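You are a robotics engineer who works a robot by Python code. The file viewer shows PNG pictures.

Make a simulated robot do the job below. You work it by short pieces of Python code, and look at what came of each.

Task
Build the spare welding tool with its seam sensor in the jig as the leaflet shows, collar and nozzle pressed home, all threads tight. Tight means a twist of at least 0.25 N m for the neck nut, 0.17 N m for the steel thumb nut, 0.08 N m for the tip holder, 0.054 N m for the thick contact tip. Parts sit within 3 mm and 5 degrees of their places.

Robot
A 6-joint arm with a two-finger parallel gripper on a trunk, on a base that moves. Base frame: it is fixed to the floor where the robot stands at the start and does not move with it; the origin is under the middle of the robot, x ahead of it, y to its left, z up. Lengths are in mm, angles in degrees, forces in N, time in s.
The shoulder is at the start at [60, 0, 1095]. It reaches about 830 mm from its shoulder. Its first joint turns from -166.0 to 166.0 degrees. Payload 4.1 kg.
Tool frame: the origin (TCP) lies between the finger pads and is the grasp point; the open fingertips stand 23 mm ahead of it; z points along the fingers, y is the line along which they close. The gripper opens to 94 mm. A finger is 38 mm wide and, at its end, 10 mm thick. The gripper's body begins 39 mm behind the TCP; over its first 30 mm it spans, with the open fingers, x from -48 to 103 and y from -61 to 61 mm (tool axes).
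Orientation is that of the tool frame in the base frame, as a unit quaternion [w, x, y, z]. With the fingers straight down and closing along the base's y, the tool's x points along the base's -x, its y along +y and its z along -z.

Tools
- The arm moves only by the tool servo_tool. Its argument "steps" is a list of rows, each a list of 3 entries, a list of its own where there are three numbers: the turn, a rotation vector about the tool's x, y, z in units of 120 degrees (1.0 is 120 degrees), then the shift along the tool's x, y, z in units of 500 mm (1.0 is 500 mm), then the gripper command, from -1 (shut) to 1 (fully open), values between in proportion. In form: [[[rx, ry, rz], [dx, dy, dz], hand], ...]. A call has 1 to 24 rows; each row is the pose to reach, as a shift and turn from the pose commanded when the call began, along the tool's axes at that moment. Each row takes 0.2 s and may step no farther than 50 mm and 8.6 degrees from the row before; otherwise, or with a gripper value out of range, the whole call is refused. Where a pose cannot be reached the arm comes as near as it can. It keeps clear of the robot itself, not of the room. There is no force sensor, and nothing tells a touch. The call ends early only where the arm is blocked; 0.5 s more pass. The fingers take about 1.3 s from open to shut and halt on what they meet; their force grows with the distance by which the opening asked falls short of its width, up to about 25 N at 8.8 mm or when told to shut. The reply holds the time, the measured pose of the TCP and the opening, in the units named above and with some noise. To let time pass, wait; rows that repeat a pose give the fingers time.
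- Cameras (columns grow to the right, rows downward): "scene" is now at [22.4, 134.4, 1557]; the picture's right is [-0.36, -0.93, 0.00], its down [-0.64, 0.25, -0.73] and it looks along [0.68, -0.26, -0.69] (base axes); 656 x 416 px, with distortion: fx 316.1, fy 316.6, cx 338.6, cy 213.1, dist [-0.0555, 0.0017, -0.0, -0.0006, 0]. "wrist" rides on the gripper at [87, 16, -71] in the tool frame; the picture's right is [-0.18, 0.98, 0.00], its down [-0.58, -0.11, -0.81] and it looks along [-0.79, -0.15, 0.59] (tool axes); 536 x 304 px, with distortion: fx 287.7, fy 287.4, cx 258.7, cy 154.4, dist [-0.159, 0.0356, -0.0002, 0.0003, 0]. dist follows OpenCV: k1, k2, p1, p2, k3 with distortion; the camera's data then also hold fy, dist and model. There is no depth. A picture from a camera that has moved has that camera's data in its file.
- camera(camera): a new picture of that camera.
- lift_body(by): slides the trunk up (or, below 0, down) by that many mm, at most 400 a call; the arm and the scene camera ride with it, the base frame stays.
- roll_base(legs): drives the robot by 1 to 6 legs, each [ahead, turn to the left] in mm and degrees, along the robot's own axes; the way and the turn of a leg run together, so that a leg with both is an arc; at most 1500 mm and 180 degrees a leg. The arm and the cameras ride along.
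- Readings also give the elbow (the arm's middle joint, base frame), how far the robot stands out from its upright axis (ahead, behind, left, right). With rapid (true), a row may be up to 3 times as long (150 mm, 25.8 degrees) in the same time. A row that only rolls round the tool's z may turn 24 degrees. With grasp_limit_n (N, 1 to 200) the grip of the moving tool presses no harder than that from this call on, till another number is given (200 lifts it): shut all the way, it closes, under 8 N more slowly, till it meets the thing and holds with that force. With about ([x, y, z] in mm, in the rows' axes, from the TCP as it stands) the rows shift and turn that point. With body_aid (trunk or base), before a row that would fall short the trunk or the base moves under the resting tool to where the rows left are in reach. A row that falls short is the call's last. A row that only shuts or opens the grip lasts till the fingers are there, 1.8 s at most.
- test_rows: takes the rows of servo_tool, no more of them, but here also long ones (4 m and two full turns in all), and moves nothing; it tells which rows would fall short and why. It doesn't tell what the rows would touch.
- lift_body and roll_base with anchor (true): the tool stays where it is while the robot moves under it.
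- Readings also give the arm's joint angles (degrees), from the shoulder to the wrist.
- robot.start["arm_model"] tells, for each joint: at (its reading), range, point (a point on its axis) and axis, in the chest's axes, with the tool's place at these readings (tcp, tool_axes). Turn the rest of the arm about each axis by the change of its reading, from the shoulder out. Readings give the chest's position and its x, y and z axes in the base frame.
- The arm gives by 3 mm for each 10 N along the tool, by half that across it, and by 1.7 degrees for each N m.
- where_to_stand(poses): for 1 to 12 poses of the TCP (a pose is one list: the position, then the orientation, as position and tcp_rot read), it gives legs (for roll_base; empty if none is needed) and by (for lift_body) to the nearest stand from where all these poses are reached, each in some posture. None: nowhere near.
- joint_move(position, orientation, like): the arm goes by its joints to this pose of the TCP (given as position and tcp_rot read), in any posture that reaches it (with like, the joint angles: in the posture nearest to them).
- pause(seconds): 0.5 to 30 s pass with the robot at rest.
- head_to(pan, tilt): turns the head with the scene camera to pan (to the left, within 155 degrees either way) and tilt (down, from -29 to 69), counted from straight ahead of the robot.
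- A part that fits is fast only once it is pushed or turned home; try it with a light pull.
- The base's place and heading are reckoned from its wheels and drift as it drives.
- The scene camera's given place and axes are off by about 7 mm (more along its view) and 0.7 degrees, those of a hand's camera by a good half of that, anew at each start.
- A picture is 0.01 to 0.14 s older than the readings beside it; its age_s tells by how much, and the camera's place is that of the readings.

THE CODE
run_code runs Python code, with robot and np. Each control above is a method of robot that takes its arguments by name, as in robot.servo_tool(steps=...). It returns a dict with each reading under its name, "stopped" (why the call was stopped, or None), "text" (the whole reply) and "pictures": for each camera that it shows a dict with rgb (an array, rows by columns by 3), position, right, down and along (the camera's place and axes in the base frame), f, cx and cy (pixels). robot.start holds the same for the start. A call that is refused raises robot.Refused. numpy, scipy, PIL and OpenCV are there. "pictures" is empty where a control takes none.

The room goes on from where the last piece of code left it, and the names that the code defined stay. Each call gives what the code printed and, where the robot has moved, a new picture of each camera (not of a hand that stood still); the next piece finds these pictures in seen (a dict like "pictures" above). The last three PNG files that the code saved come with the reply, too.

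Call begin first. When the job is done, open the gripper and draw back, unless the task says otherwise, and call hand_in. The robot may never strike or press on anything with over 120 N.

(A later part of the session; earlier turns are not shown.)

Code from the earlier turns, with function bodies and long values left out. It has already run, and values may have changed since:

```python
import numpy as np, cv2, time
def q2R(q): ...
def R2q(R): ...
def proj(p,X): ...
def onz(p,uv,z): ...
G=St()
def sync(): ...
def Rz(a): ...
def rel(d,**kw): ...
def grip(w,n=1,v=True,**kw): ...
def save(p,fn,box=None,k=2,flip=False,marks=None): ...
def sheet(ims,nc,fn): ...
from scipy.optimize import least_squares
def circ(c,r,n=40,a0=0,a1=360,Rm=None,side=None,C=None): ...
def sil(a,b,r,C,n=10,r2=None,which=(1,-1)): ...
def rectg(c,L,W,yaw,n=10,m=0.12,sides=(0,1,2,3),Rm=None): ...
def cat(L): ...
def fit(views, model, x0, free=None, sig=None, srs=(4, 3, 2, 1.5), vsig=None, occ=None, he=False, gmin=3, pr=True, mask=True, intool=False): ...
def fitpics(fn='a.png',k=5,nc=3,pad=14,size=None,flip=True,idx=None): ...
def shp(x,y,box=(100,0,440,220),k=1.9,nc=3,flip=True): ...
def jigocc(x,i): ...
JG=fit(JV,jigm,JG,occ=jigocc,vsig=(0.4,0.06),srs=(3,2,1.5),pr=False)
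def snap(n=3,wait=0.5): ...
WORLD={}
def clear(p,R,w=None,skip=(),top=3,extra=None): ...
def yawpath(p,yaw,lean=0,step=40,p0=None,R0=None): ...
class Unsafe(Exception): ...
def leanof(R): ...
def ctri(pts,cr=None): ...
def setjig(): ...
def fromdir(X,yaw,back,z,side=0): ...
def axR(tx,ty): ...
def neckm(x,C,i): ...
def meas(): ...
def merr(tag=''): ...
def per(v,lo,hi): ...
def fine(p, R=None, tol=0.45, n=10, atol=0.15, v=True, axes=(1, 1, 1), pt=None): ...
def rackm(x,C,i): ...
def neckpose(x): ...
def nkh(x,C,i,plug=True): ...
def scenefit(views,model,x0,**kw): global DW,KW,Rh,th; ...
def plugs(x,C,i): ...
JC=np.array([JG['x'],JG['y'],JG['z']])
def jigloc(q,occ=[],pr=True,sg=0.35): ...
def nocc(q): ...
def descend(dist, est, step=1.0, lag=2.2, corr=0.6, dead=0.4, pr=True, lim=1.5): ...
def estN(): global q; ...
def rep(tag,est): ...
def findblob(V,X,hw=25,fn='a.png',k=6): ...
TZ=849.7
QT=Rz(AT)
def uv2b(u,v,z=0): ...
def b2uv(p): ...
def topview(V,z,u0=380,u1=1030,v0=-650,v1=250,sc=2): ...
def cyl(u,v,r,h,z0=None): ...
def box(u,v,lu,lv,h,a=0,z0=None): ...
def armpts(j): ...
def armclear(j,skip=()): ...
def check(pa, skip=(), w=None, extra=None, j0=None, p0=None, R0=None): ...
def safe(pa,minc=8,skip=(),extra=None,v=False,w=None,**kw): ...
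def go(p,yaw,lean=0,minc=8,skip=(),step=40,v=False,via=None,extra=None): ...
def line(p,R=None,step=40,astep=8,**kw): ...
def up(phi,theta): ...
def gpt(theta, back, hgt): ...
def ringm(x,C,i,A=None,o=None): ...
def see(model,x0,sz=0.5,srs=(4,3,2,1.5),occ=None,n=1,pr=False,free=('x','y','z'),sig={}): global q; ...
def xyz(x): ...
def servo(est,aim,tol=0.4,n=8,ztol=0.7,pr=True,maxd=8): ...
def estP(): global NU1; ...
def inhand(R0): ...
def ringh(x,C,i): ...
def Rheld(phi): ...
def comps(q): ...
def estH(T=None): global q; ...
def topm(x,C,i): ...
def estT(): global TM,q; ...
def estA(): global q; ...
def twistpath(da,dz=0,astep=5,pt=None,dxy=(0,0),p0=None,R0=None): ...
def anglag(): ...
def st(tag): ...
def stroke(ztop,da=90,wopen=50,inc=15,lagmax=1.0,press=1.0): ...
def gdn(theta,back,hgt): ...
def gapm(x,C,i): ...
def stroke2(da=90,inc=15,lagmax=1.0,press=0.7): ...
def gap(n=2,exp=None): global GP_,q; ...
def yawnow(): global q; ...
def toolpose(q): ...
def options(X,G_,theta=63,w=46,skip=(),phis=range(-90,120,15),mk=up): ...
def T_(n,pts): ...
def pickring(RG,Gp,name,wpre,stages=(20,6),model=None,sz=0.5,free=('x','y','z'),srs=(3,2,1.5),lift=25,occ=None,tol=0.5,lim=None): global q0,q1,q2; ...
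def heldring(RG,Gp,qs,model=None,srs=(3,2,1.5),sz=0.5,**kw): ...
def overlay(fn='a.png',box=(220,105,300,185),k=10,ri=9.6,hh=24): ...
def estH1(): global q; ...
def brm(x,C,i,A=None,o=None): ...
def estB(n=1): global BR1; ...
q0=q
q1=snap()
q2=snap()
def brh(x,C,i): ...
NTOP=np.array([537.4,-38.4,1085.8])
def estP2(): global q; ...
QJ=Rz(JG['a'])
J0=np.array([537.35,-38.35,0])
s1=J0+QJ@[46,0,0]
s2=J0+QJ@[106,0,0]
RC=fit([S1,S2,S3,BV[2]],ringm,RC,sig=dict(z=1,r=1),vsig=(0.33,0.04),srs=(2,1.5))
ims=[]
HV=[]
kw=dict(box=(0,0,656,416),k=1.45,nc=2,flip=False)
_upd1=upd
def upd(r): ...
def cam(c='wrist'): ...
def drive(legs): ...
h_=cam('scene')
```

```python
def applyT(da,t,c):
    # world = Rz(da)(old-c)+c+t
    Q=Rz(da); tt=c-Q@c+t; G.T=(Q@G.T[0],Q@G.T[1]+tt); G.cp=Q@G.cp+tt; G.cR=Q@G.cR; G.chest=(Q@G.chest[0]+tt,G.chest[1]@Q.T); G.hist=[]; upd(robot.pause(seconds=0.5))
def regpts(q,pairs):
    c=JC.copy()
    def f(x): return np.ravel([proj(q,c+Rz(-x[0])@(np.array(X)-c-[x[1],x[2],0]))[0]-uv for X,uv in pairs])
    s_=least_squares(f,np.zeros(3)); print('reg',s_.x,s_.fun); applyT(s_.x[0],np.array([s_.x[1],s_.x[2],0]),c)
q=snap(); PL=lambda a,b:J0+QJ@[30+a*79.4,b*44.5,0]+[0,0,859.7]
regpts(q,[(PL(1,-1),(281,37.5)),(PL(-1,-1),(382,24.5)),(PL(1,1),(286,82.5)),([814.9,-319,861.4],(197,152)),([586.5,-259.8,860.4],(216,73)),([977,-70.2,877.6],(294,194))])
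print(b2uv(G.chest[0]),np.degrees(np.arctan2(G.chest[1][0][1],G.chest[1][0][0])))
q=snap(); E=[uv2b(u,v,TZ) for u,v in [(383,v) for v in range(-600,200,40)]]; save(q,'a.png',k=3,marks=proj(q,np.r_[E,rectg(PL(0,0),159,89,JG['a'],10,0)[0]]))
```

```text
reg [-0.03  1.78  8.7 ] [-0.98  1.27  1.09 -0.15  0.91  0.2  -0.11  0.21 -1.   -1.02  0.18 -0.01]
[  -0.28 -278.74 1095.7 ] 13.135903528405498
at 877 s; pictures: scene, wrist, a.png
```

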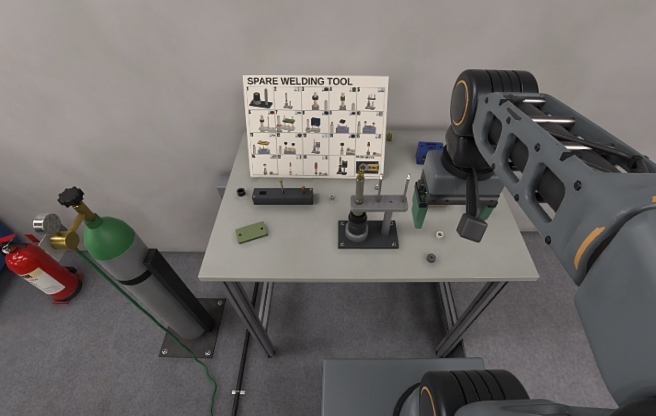

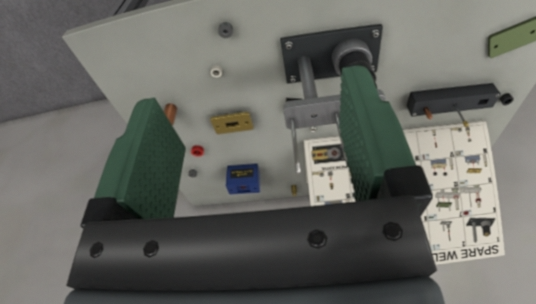

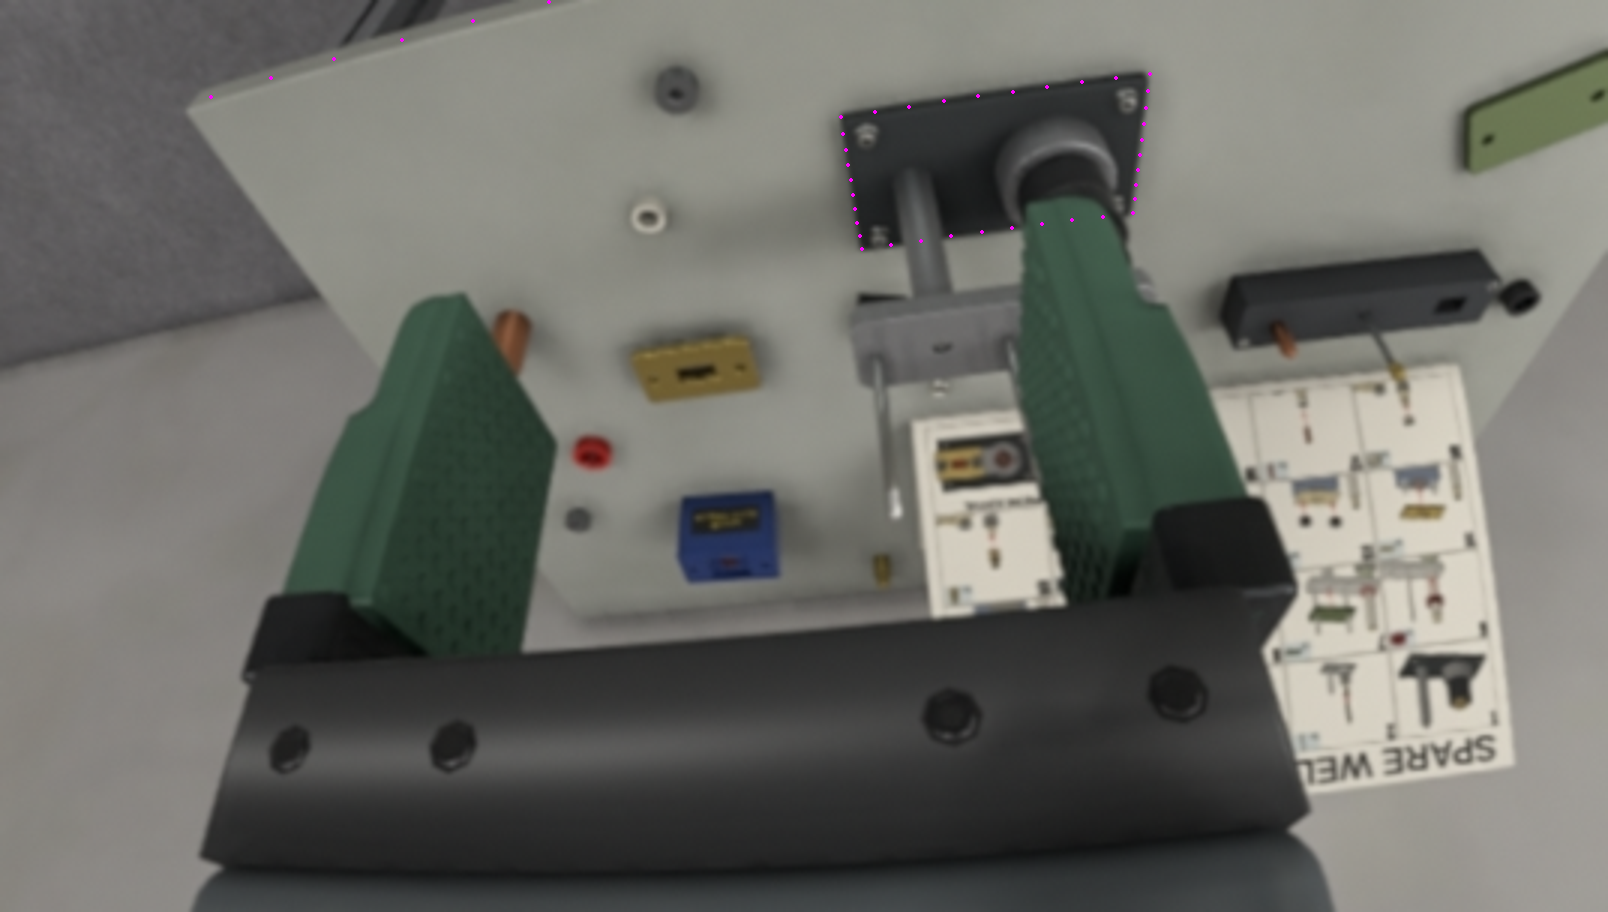

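```python
drive([[130,0]])
go(uv2b(440,-330,1190),-20,0); go(uv2b(400,-420,1050),-100,0,v=True); a1=snap(); go(uv2b(420,-460,1020),-160,0,v=True); a2=snap()
sheet([save(q,None,k=1.8,flip=True) for q in (a1,a2)],2,'a.png')
```

```text
[189.8, -248.9, 13.4] [ 131.41 -280.12 1093.7 ] None
clr (82.9, 'st2', 19) (188.8, 'st2/arm') p [ 486.34 -317.47 1049.5 ] yaw -99.8 w 79.7 e [-0.27 -1.86 -0.5 ] ea [-0.09 -0.07  0.16] j [ 33.9 -13.  141.5  -0.1  51.4  79.3]
clr (82.7, 'st2', 1) (188.3, 'st2/arm') p [ 517.63 -350.49 1018.1 ] yaw -159.9 w 79.7 e [ 2.28 -0.62 -1.9 ] ea [-0.15  0.21  0.12] j [ 37.6  -1.5 136.3  -0.4  45.3 135.9]
at 886 s; pictures: scene, wrist, a.png
```

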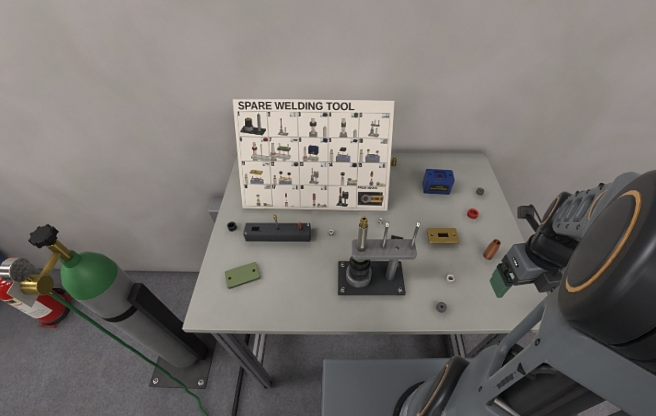

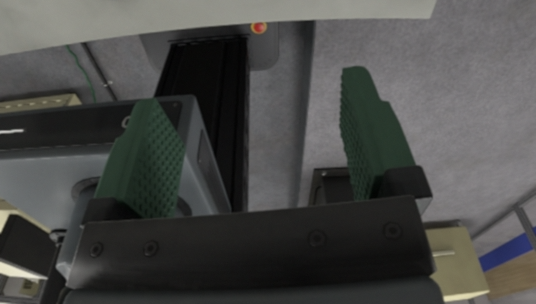

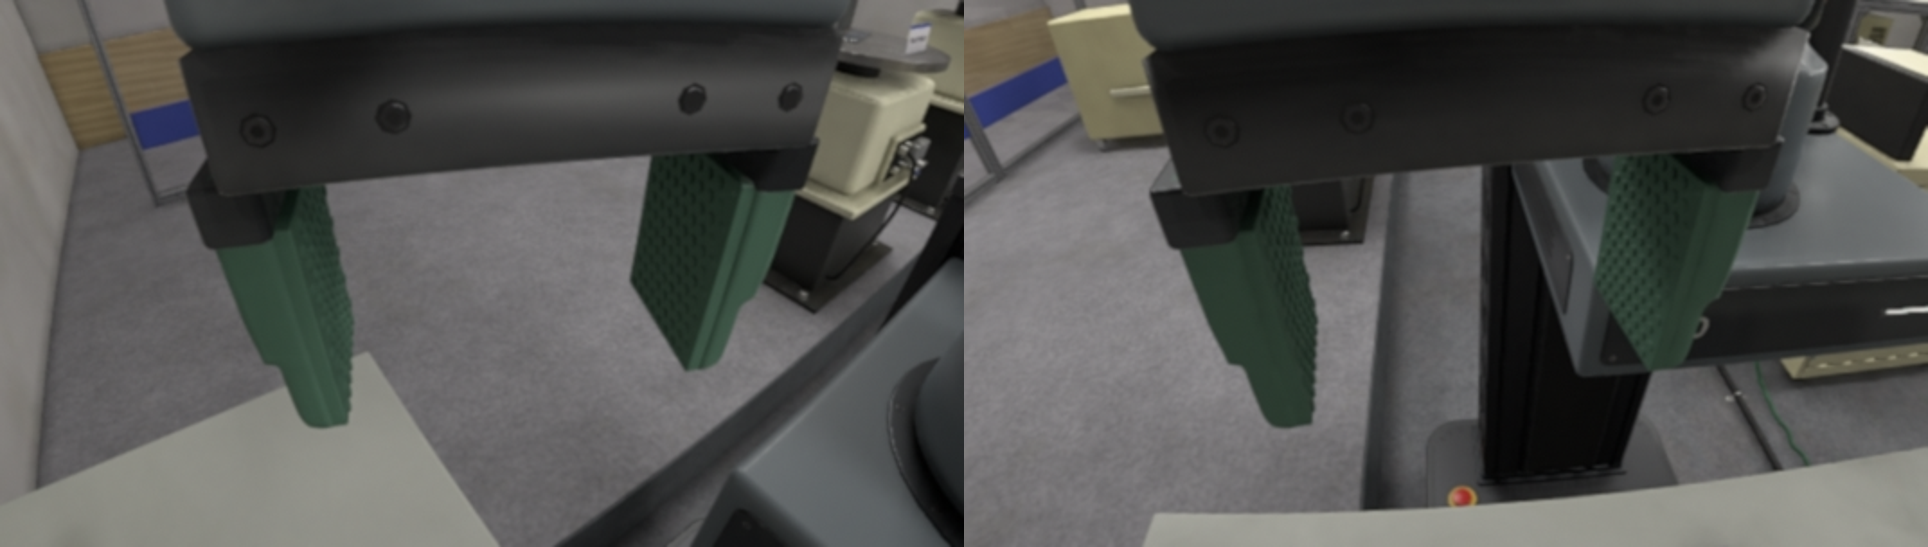

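```python
kw=dict(box=(0,0,536,304),k=1.8,nc=2); hs=cam('scene')
for z in (820,860,900,930):
    print(z,'corner',b2uv(onz(a1,shp(738,470,**kw)[1],z)),'edge',b2uv(onz(a2,shp(1850,279,**kw)[1],z)),'scene',b2uv(onz(hs,(323.5,360),z)))
print('table corner',b2uv(onz(a1,shp(369,353,**kw)[1],TZ)),b2uv(onz(a2,shp(1155,514,**kw)[1],TZ)))
for z in (700,750,800): print('lower edge',z,b2uv(onz(a2,shp(1850,361,**kw)[1],z)))
for z in (200,300): print('base',z,b2uv(onz(a2,shp(1427,470,**kw)[1],z)))
print('step',b2uv(onz(a2,shp(1378,480,**kw)[1],0)),b2uv(onz(a2,shp(1400,250,**kw)[1],0)))
```

```text
820 corner [ 222.6  -406.16  820.  ] edge [196.75 -88.19 820.  ] scene [346.64 -81.8  820.  ]
860 corner [ 253.41 -397.95  860.  ] edge [ 244.04 -144.51  860.  ] scene [336.06 -83.58 860.  ]
900 corner [ 284.21 -389.74  900.  ] edge [ 291.33 -200.84  900.  ] scene [325.48 -85.36 900.  ]
930 corner [ 307.32 -383.59  930.  ] edge [ 326.8  -243.08  930.  ] scene [317.54 -86.69 930.  ]
table corner [ 386.37 -617.88  849.7 ] [ 388.52 -619.63  849.7 ]
lower edge 700 [194.25 -23.51 700.  ]
lower edge 750 [235.54 -80.58 750.  ]
lower edge 800 [ 276.83 -137.65  800.  ]
base 200 [ -39.17 -506.7   200.  ]
base 300 [  23.26 -502.55  300.  ]
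step [-143.86 -629.91    0.  ] [-1092.43  -600.44     0.  ]
at 886 s; pictures: none, as the robot has not moved
```

```python
go(uv2b(440,-400,1150),-60,0); go(uv2b(450,-330,1170),13.4,0)
drive([[40,0]])
RV=[]
for p,yaw in [(uv2b(470,-330,1090),70),(uv2b(500,-380,1000),100),(uv2b(500,-380,1130),100),(uv2b(640,-200,1130),-160),(uv2b(650,-200,1000),-160),(uv2b(650,-200,1130),-160),(uv2b(520,-40,1130),-77),(uv2b(520,-50,1000),-77),(uv2b(520,-40,1130),-77)]:
    try:
        go(p,yaw,0,via=1130 if p[2]==1090 else None)
        if p[2]<1100: RV.append(snap())
    except Unsafe as e: print(e)
def jigm2(x,C,i):
    Q=Rz(x['a']); o=np.array([x['x'],x['y'],x['z']]); P=lambda u,v,w:o+Q@[u,v,0]+[0,0,w]
    return cat([sil(P(0,0,-12),P(0,0,-55),x['rk'],C,10),sil(P(x['d'],0,x['hp']-3),P(x['d'],0,-75),x['rp'],C,20),rectg(P(x['pu'],0,x['hpl']),x['pl'],x['pw'],x['a'],20,0.05)])
def jocc2(x,i):
    Q=Rz(x['a']); o=np.array([x['x'],x['y'],0]); return jigocc(x,i)+[('c',x['x'],x['y'],21,930,975),('c',x['x'],x['y'],10,930,1086),('b',o+Q@[48,0,0]+[0,0,981],Q,np.array([70,24,8.]))]+[('c',*(o+Q@[s_,0,0])[:2],4,980,1076) for s_ in (46,106)]
x=fit(RV,jigm2,JG,free=['x','y','z','a'],occ=jocc2,vsig=(0.3,0.04),srs=(6,4,3,2,1.5)); fitpics(k=3,nc=2); print(xyz(x)-xyz(JG),x['a']-JG['a'])
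```

```text
[230.5, -243.1, 13.2] [ 170.2  -280.87 1094.3 ] None
((48.9, 'st2', 13), (186.5, 'st2/arm'), array([ -11.19,    9.87,  101.37,   -0.  ,   68.74, -175.56]), np.float64(-3.6), np.float64(6.1))
((39.8, 'st2', 12), (104.4, 'neck/arm'), array([ -10.93,   21.56,  109.51,   -0.  ,   48.92, -175.81]), np.float64(-3.8), np.float64(6.1))
((51.0, 'st2', 12), (187.2, 'st2/arm'), array([ -10.93,   11.61,   99.14,   -0.  ,   69.24, -175.81]), np.float64(-3.8), np.float64(6.1))
x=542.07(0.22) y=-37.06(0.28) z=937.97(0.31) a=-76.85(0.09) | n 255 med 0.22
view corr [[ 0.14  0.2   0.03  0.01 -0.01 -0.  ]
 [ 0.09  0.15 -0.09 -0.    0.    0.  ]
 [-0.23 -0.34  0.06 -0.01  0.01 -0.02]]
[ 4.82  1.2  -0.34] -0.2861821283838708
at 908 s; pictures: scene, wrist, a.png
```

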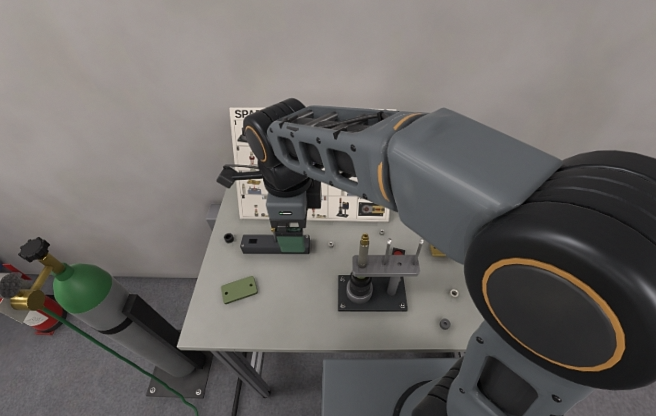

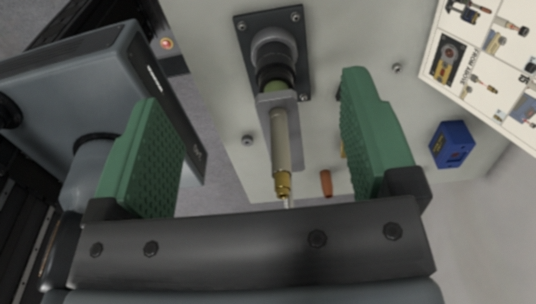

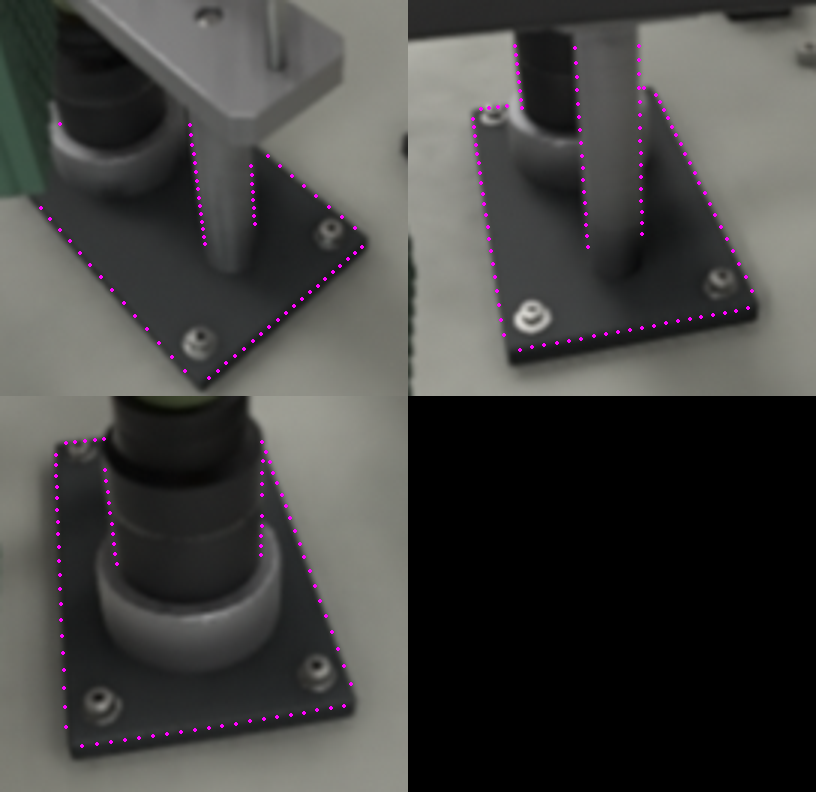

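```python
applyT(JG['a']-x['a'],(xyz(JG)-xyz(x))*[1,1,0],xyz(x)); print(b2uv(G.chest[0]))
WORLD['platform']=('b',G.chest[0]+QT@np.array([60,44,-208]),QT,np.array([130,155,38.]))
_ac=armclear
def armclear(j,skip=()): return _ac(j,tuple(skip)+('platform',))
grip(94,v=False); MID=J0+QJ@[53,0,0]; TV=[]
for yaw,back in [(-60,0),(13,10),(80,10),(150,0),(-140,0)]:
    try: go(fromdir(MID,yaw,back,1115),yaw,0); TV.append(snap())
    except Unsafe as e: print(e)
def topsm(x,C,i):
    o=xyz(x); L=[sil(o+[0,0,-24],o+[0,0,-90],9,C,30),sil(o+[0,0,-9],o+[0,0,-18],7.05,C,5),circ(o,5.3,12,side=(110,250),C=C)]
    for k in '12':
        p=np.array([x['x'+k],x['y'+k],x['zs']]); L+=[sil(p+[0,0,-15],p+[0,0,-80],2.92,C,25),circ(p,2.5,6,side=(120,240),C=C)]
    return cat(L)
TS=dict(x=NTOP[0],y=NTOP[1],z=NTOP[2],x1=s1[0],y1=s1[1],x2=s2[0],y2=s2[1],zs=1075)
TS=fit(TV,topsm,TS,vsig=(0.3,0.04),occ=[('c',J0[0],J0[1],9,980,1064),('c',J0[0],J0[1],7,980,1079),('c',s1[0],s1[1],3,980,1074),('c',s2[0],s2[1],3,980,1074)],srs=(3,2,1.5)); fitpics(k=2.6,nc=3)
print(s1,s2,J0)
options(xyz(RC),gpt(63,3.5,9.5),w=42,skip=('red',),phis=list(range(-80,-55,5))+list(range(-15,5,5))+list(range(35,95,10)))
```

```text
[ 166.71 -281.11 1094.  ]
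((4.0, 'neck', 9), (156.7, 'neck/arm'), array([-13.28, -12.86, 128.74,  -0.  ,  64.12,  13.82]), np.float64(18.3), np.float64(7.4))
((4.0, 'neck', 10), (156.8, 'neck/arm'), array([-11.22, -12.12, 128.07,  -0.  ,  64.04, -55.24]), np.float64(18.9), np.float64(8.0))
((4.0, 'neck', 10), (156.7, 'neck/arm'), array([ -12.82,  -11.02,  127.06,   -0.  ,   63.95, -123.64]), np.float64(19.9), np.float64(7.8))
((4.0, 'neck', 18), (156.7, 'neck/arm'), array([-12.82, -11.02, 127.07,  -0.  ,  63.95, 166.36]), np.float64(5.6), np.float64(8.0))
x=535.21(4.07) y=-38.66(11.87) z=1084.96(27.25) x1=548.20(0.59) y1=-82.84(1.57) x2=562.16(0.80) y2=-142.29(2.62) zs=1075.25(2.03) | n 104 med 0.12
view corr [[ 0.  0.  0. -0.  0. -0.]]
[548.04 -83.09   0.  ] [ 561.97 -141.45    0.  ] [537.35 -38.35   0.  ]
-80 [(8.6, 'gold'), (15.1, 'sensor')] (array([  6.,  60.,  87., -76.,  66., -37.]), (40.1, 'leaflet/arm'))
-75 [(9.8, 'gold'), (19.4, 'sensor')] (array([  6.,  58.,  91., -81.,  63., -35.]), (47.3, 'leaflet/arm'))
-70 [(11.9, 'gold'), (23.1, 'sensor')] (array([  7.,  57.,  94., -87.,  60., -33.]), (46.7, 'gold/arm'))
-65 [(13.8, 'gold'), (27.4, 'sensor')] (array([  7.,  55.,  98., -93.,  58., -31.]), (41.7, 'gold/arm'))
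-60 [(9.8, 'gold'), (31.9, 'sensor')] (array([   8.,   54.,  101., -100.,   56.,  -28.]), (38.7, 'gold/arm'))
0 [(-0.9, 'nozzle'), (12.0, 'gold')] (array([ 29.,  48., 117., 162.,  49.,   5.]), (6.9, 'nozzle/arm'))
35 [(4.8, 'nozzle'), (31.8, 'gold')] (array([ 40.,  53., 104., 105.,  54.,  26.]), (12.8, 'nozzle/arm'))
45 [(10.1, 'nozzle'), (44.1, 'gold')] (array([41., 55., 97., 92., 58., 31.]), (31.1, 'nozzle/arm'))
55 [(19.2, 'nozzle'), (51.4, 'gold')] (array([42., 58., 90., 80., 64., 36.]), (52.1, 'nozzle/arm'))
65 [(36.0, 'nozzle'), (53.4, 'gold')] (array([42., 62., 82., 71., 71., 39.]), (58.8, 'table/arm'))
75 [(50.1, 'nozzle'), (52.4, 'gold')] (array([42., 66., 72., 63., 78., 41.]), (62.1, 'table/arm'))
85 [(45.6, 'tn2'), (51.0, 'sensor')] (array([41., 71., 62., 56., 86., 43.]), (65.8, 'table/arm'))
at 912 s; pictures: scene, wrist, a.png
```

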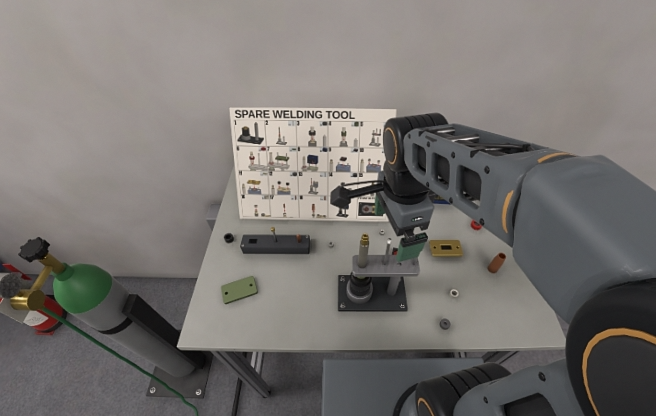

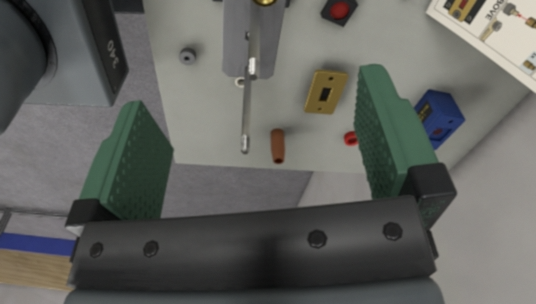

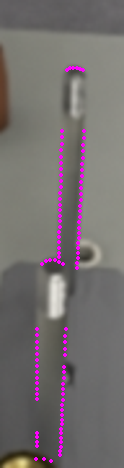

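```python
TV=[]; go(G.cp+[0,0,12],-60)
for yaw,back in [(-60,45),(13,20),(80,45),(150,20),(-140,20)]:
    try: go(fromdir(MID,yaw,back,1127),yaw,0); TV.append(snap())
    except Unsafe as e: print(e)
TS=dict(x=NTOP[0],y=NTOP[1],z=NTOP[2],x1=s1[0],y1=s1[1],x2=s2[0],y2=s2[1],zs=1075)
TS=fit(TV,topsm,TS,vsig=(0.3,0.04),occ=[('c',J0[0],J0[1],9,980,1064),('c',J0[0],J0[1],7,980,1079),('c',s1[0],s1[1],3,980,1074),('c',s2[0],s2[1],3,980,1074)],srs=(3,2,1.5)); fitpics(k=2.6,nc=3)
print(s1,s2,J0)
```

```text
x=537.06(0.15) y=-38.37(0.17) z=1086.02(0.20) x1=547.62(0.16) y1=-82.96(0.16) x2=561.46(0.16) y2=-141.24(0.17) zs=1075.88(0.22) | n 767 med 0.25
view corr [[ 0.05 -0.11  0.2  -0.    0.    0.  ]
 [-0.07  0.26  0.08  0.02  0.   -0.  ]
 [-0.36 -0.3   0.13  0.    0.01  0.03]
 [ 0.42 -0.08 -0.04 -0.01 -0.02 -0.01]
 [-0.04  0.22 -0.37  0.02  0.01 -0.01]]
[548.04 -83.09   0.  ] [ 561.97 -141.45    0.  ] [537.35 -38.35   0.  ]
at 931 s; pictures: scene, wrist, a.png
```

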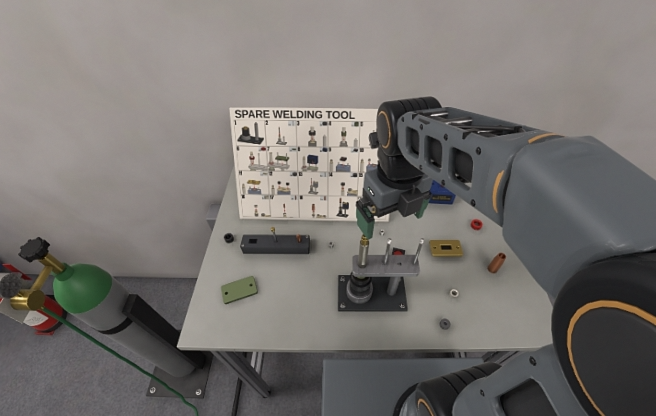

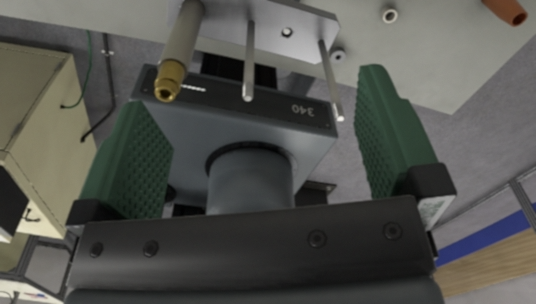

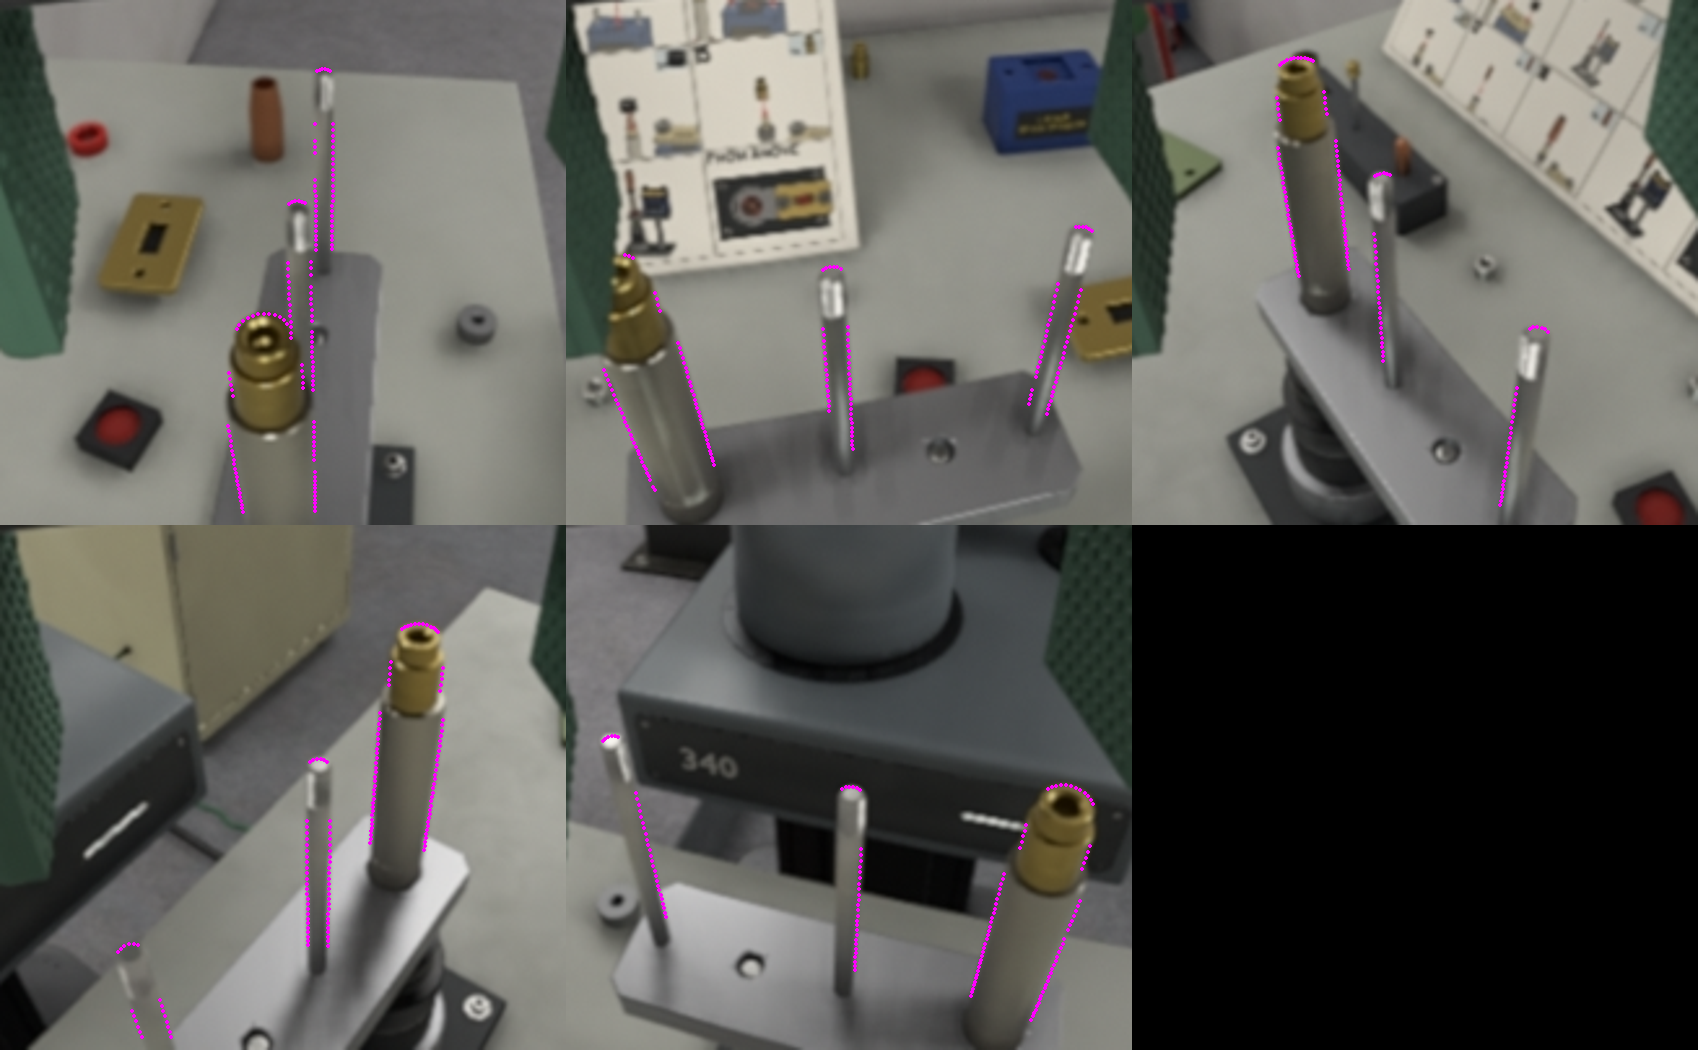

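```python
NTOP=np.array([TS['x'],TS['y'],1086.0]); ST1=np.array([TS['x1'],TS['y1'],1075.5]); ST2=np.array([TS['x2'],TS['y2'],1075.5])
grip(42,v=False); GC=gpt(63,3.5,9.3); R=up(-66,63); p=xyz(RC)-R@GC
go(uv2b(560,-380,1150),20,0); go(uv2b(640,-440,1120),114,0,v=True)
pa=yawpath(p+[0,0,170],114,-63); print(check(pa)); safe(pa,v=True); line(p+[0,0,50],R,v=True)
x=see(ringm,RC,sz=0.5,pr=True,srs=(5,3,2,1.5)); fitpics(k=7); save(q,'b.png',k=2.5)
```

```text
clr (101.7, 'st2', 0) (199.0, 'st2/arm') p [ 723.44 -277.16 1119.8 ] yaw 113.9 w 41.7 e [-1.26  2.17 -0.2 ] ea [-0.03  0.16 -0.07] j [  20.8   14.7   96.9    0.    68.5 -121.2]
((132.6, 'leaflet', 15), (118.0, 'st2/arm'), array([  6.99,  32.41, 101.72, -80.66,  59.48, -52.65]), np.float64(44.3), np.float64(11.6))
clr (132.6, 'leaflet', 15) (118.0, 'st2/arm') p [ 811.3  -311.86 1049.3 ] yaw 114.0 w 41.7 e [-0.38 -0.17 -0.02] ea [-0.19  0.07  0.02] j [  6.7  32.5 101.9 -80.6  59.8 -52.5]
clr (36.8, 'sensor', 11) (73.8, 'st2/arm') p [ 809.39 -311.57  929.2 ] yaw 113.9 w 41.7 e [-2.28  0.12 -0.12] ea [-0.09  0.12 -0.09] j [  6.7  47.9 100.7 -89.1  58.5 -35.9]
x=814.93(0.10) y=-318.52(0.09) z=862.00(0.40) | n 84 med 0.20
at 943 s; pictures: scene, wrist, a.png, b.png
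```

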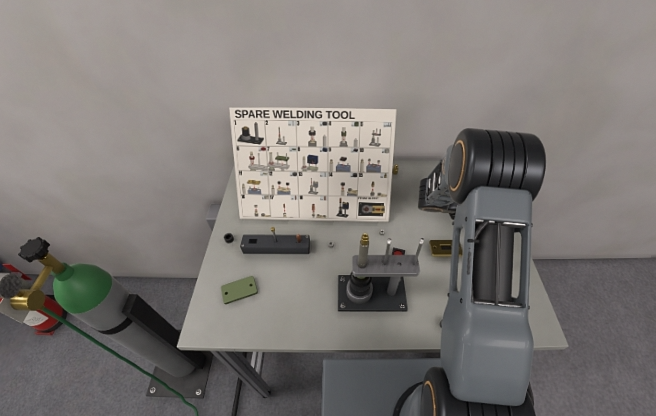

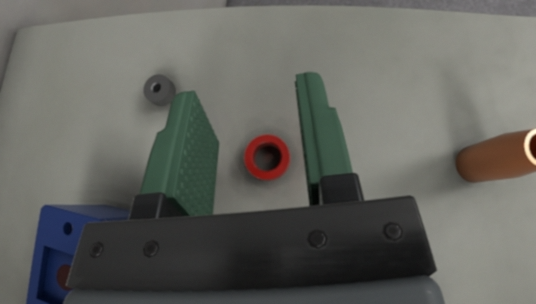

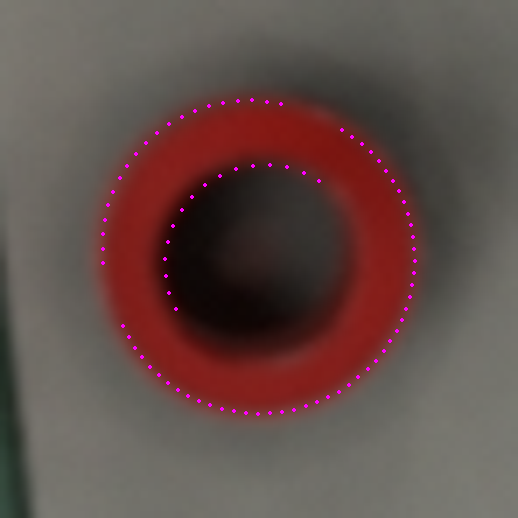

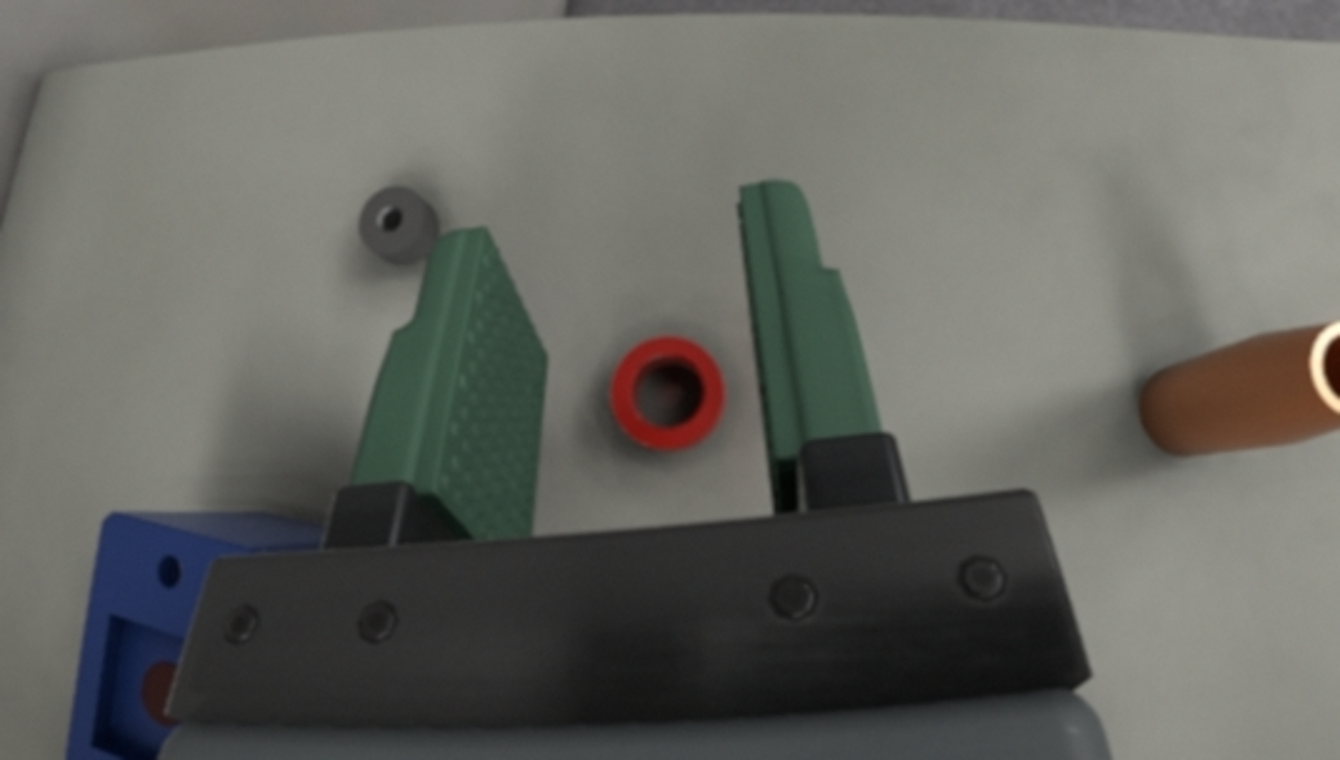

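```python
import inspect
RC.update(x=x['x'],y=x['y'],z=861.6)
xr=pickring(RC,GC,'red',34)
print(G.w)
HP,HA=heldring(RC,GC,[q2]); print(HP,HA,HP-GC)
sheet([save(q0,None,(180,80,340,220),k=4),save(q1,None,(180,80,340,220),k=4),save(q2,None,(180,80,340,220),k=4,marks=proj(q2,np.r_[circ(q2['P']+q2['Rt']@HP,14.4,40)[0],circ(q2['P']+q2['Rt']@HP,9.3,40)[0]]))],3,'a.png')
```

```text
at [-0.21 -0.22 -0.29] [ 814.04 -317.85  862.97]
grip p [ 810.49 -309.96  880.1 ] yaw 114.0 w 28.5 e [0.52 1.77 0.44] ea [-0.14  0.15 -0.01] j [  6.7  55.2  97.5 -91.5  58.5 -31.3]
28.5
x=-0.31(0.16) y=0.05(0.09) z=0.70(0.41) | n 62 med 0.17
[-11.76   0.27  14.79] [ 0.89  0.   -0.45] [ 0.54  0.27 -0.47]
at 958 s; pictures: scene, wrist, a.png
```

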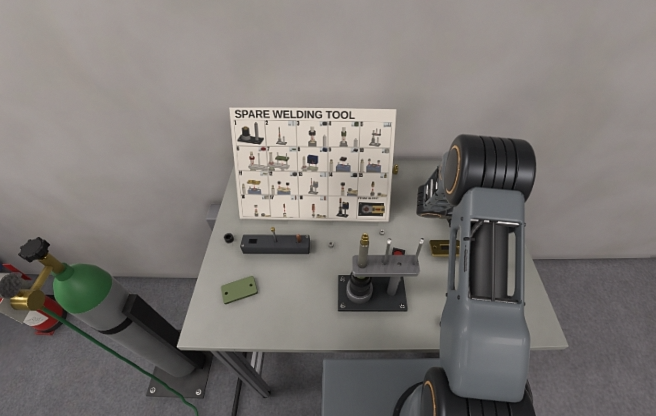

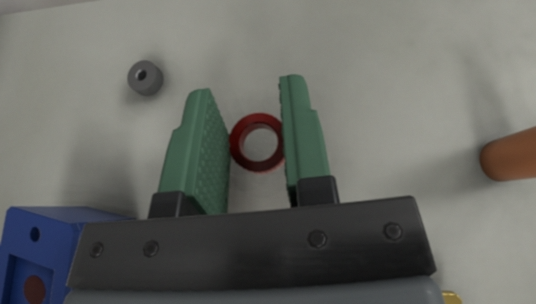

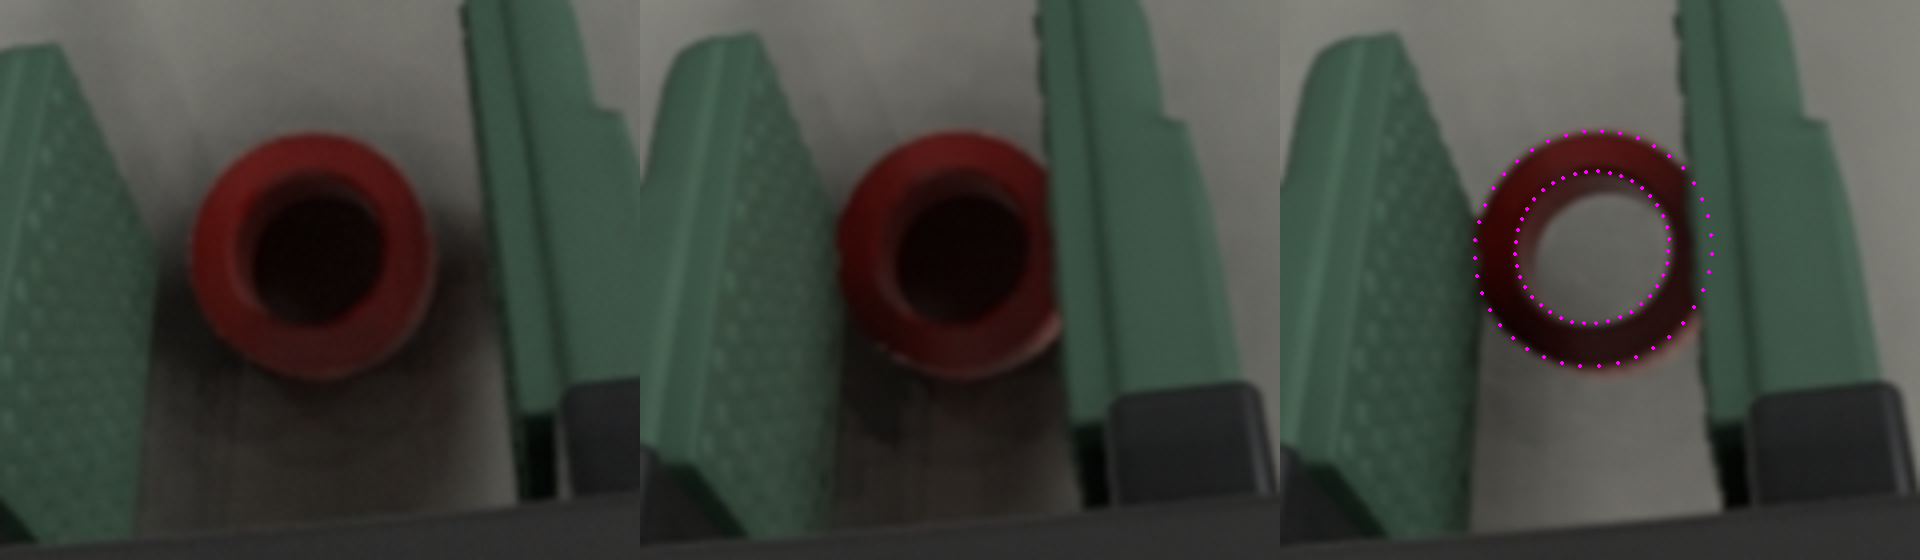

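```python
print(WORLD.keys())
for phi in [-75,-66,-55,-45,-35,-25]:
    R=Rheld(phi)
    out=[]
    for z in [1110,1050,998]:
        p=np.array([NTOP[0],NTOP[1],z])-R@HP
        out.append(clear(p,R,28.5,()))
    print(phi,out)
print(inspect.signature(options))
```

```text
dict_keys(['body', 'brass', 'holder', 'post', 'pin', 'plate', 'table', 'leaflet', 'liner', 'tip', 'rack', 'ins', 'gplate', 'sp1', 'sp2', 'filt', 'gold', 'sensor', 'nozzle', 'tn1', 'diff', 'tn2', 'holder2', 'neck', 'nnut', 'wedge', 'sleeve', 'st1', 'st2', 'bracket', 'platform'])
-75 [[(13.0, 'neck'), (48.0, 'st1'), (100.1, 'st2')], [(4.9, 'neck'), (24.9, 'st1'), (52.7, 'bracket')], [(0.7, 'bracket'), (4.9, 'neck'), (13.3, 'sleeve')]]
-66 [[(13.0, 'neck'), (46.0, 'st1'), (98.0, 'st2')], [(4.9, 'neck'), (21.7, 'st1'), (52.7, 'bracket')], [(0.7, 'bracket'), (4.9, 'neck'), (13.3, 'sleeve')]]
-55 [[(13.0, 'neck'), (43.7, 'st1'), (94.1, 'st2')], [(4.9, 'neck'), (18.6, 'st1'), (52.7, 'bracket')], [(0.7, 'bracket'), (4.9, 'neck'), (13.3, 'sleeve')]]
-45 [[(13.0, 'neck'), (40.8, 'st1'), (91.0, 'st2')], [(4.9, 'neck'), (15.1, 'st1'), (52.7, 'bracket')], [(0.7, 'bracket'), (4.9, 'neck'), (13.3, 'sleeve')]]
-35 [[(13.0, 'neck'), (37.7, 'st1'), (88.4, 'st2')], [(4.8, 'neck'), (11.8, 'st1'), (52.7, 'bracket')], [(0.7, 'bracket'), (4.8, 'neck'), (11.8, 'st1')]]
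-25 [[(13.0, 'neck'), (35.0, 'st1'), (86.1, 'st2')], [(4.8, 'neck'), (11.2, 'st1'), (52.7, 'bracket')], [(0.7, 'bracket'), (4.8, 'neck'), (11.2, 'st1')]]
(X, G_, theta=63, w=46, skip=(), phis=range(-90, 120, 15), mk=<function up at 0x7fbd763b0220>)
at 958 s; pictures: none, as the robot has not moved
```

```python
R=Rheld(-62)
line(G.cp+[0,0,100],minc=5)
p=np.array([NTOP[0],NTOP[1],1135])-R@HP
line(np.array([G.cp[0]-30,G.cp[1]+20,p[2]+15]),R,minc=15)
line(p,R,minc=15)
print(estH(),G.j)
overlay(ri=9.4,hh=12)
```

```text
[ 1.47  0.3  51.4 ] [-48.5   7.6   0.  117.5 -48.1  98.4 -43.4]
at 963 s; pictures: scene, wrist, a.png
```

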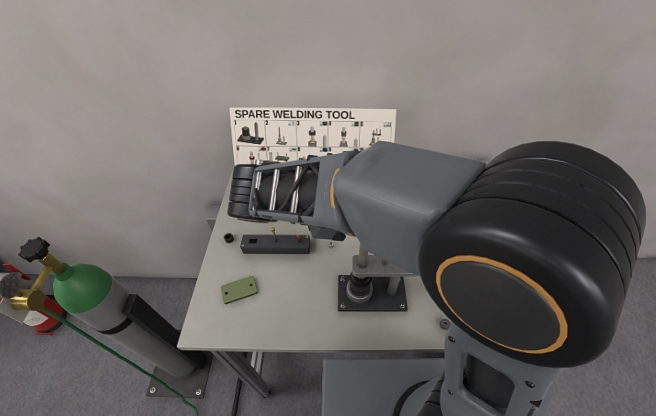

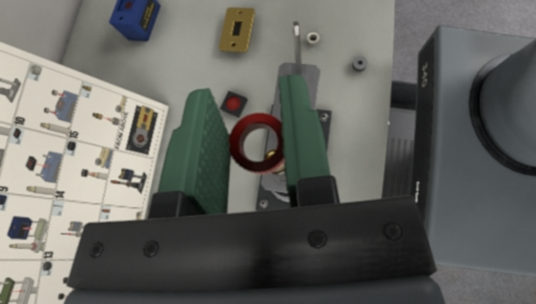

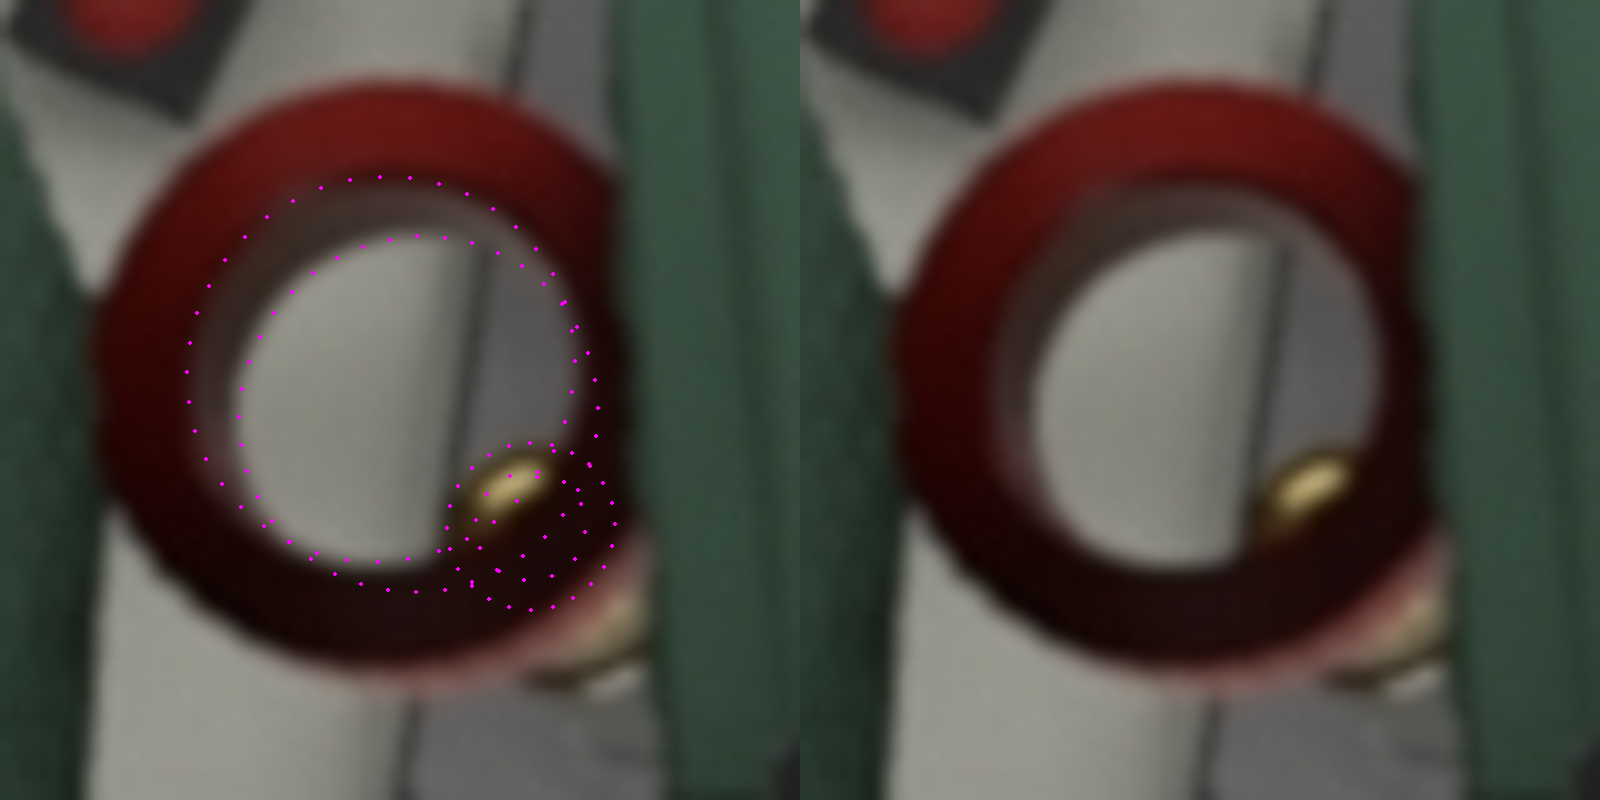

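```python
e=estH(); rel([-e[0],-e[1],-(e[2]-22)],step=8,v=False)
servo(estH,[0,0,16],tol=0.5,maxd=9)
print(anglag())
overlay(ri=9.4,hh=12)
```

```text
servo [-1.71 -1.04  4.68]
  servo [-0.15  0.77  0.53]
  servo [ 0.26 -0.05  0.31]
[ 0.09 -0.   -0.01]
at 967 s; pictures: scene, wrist, a.png
```

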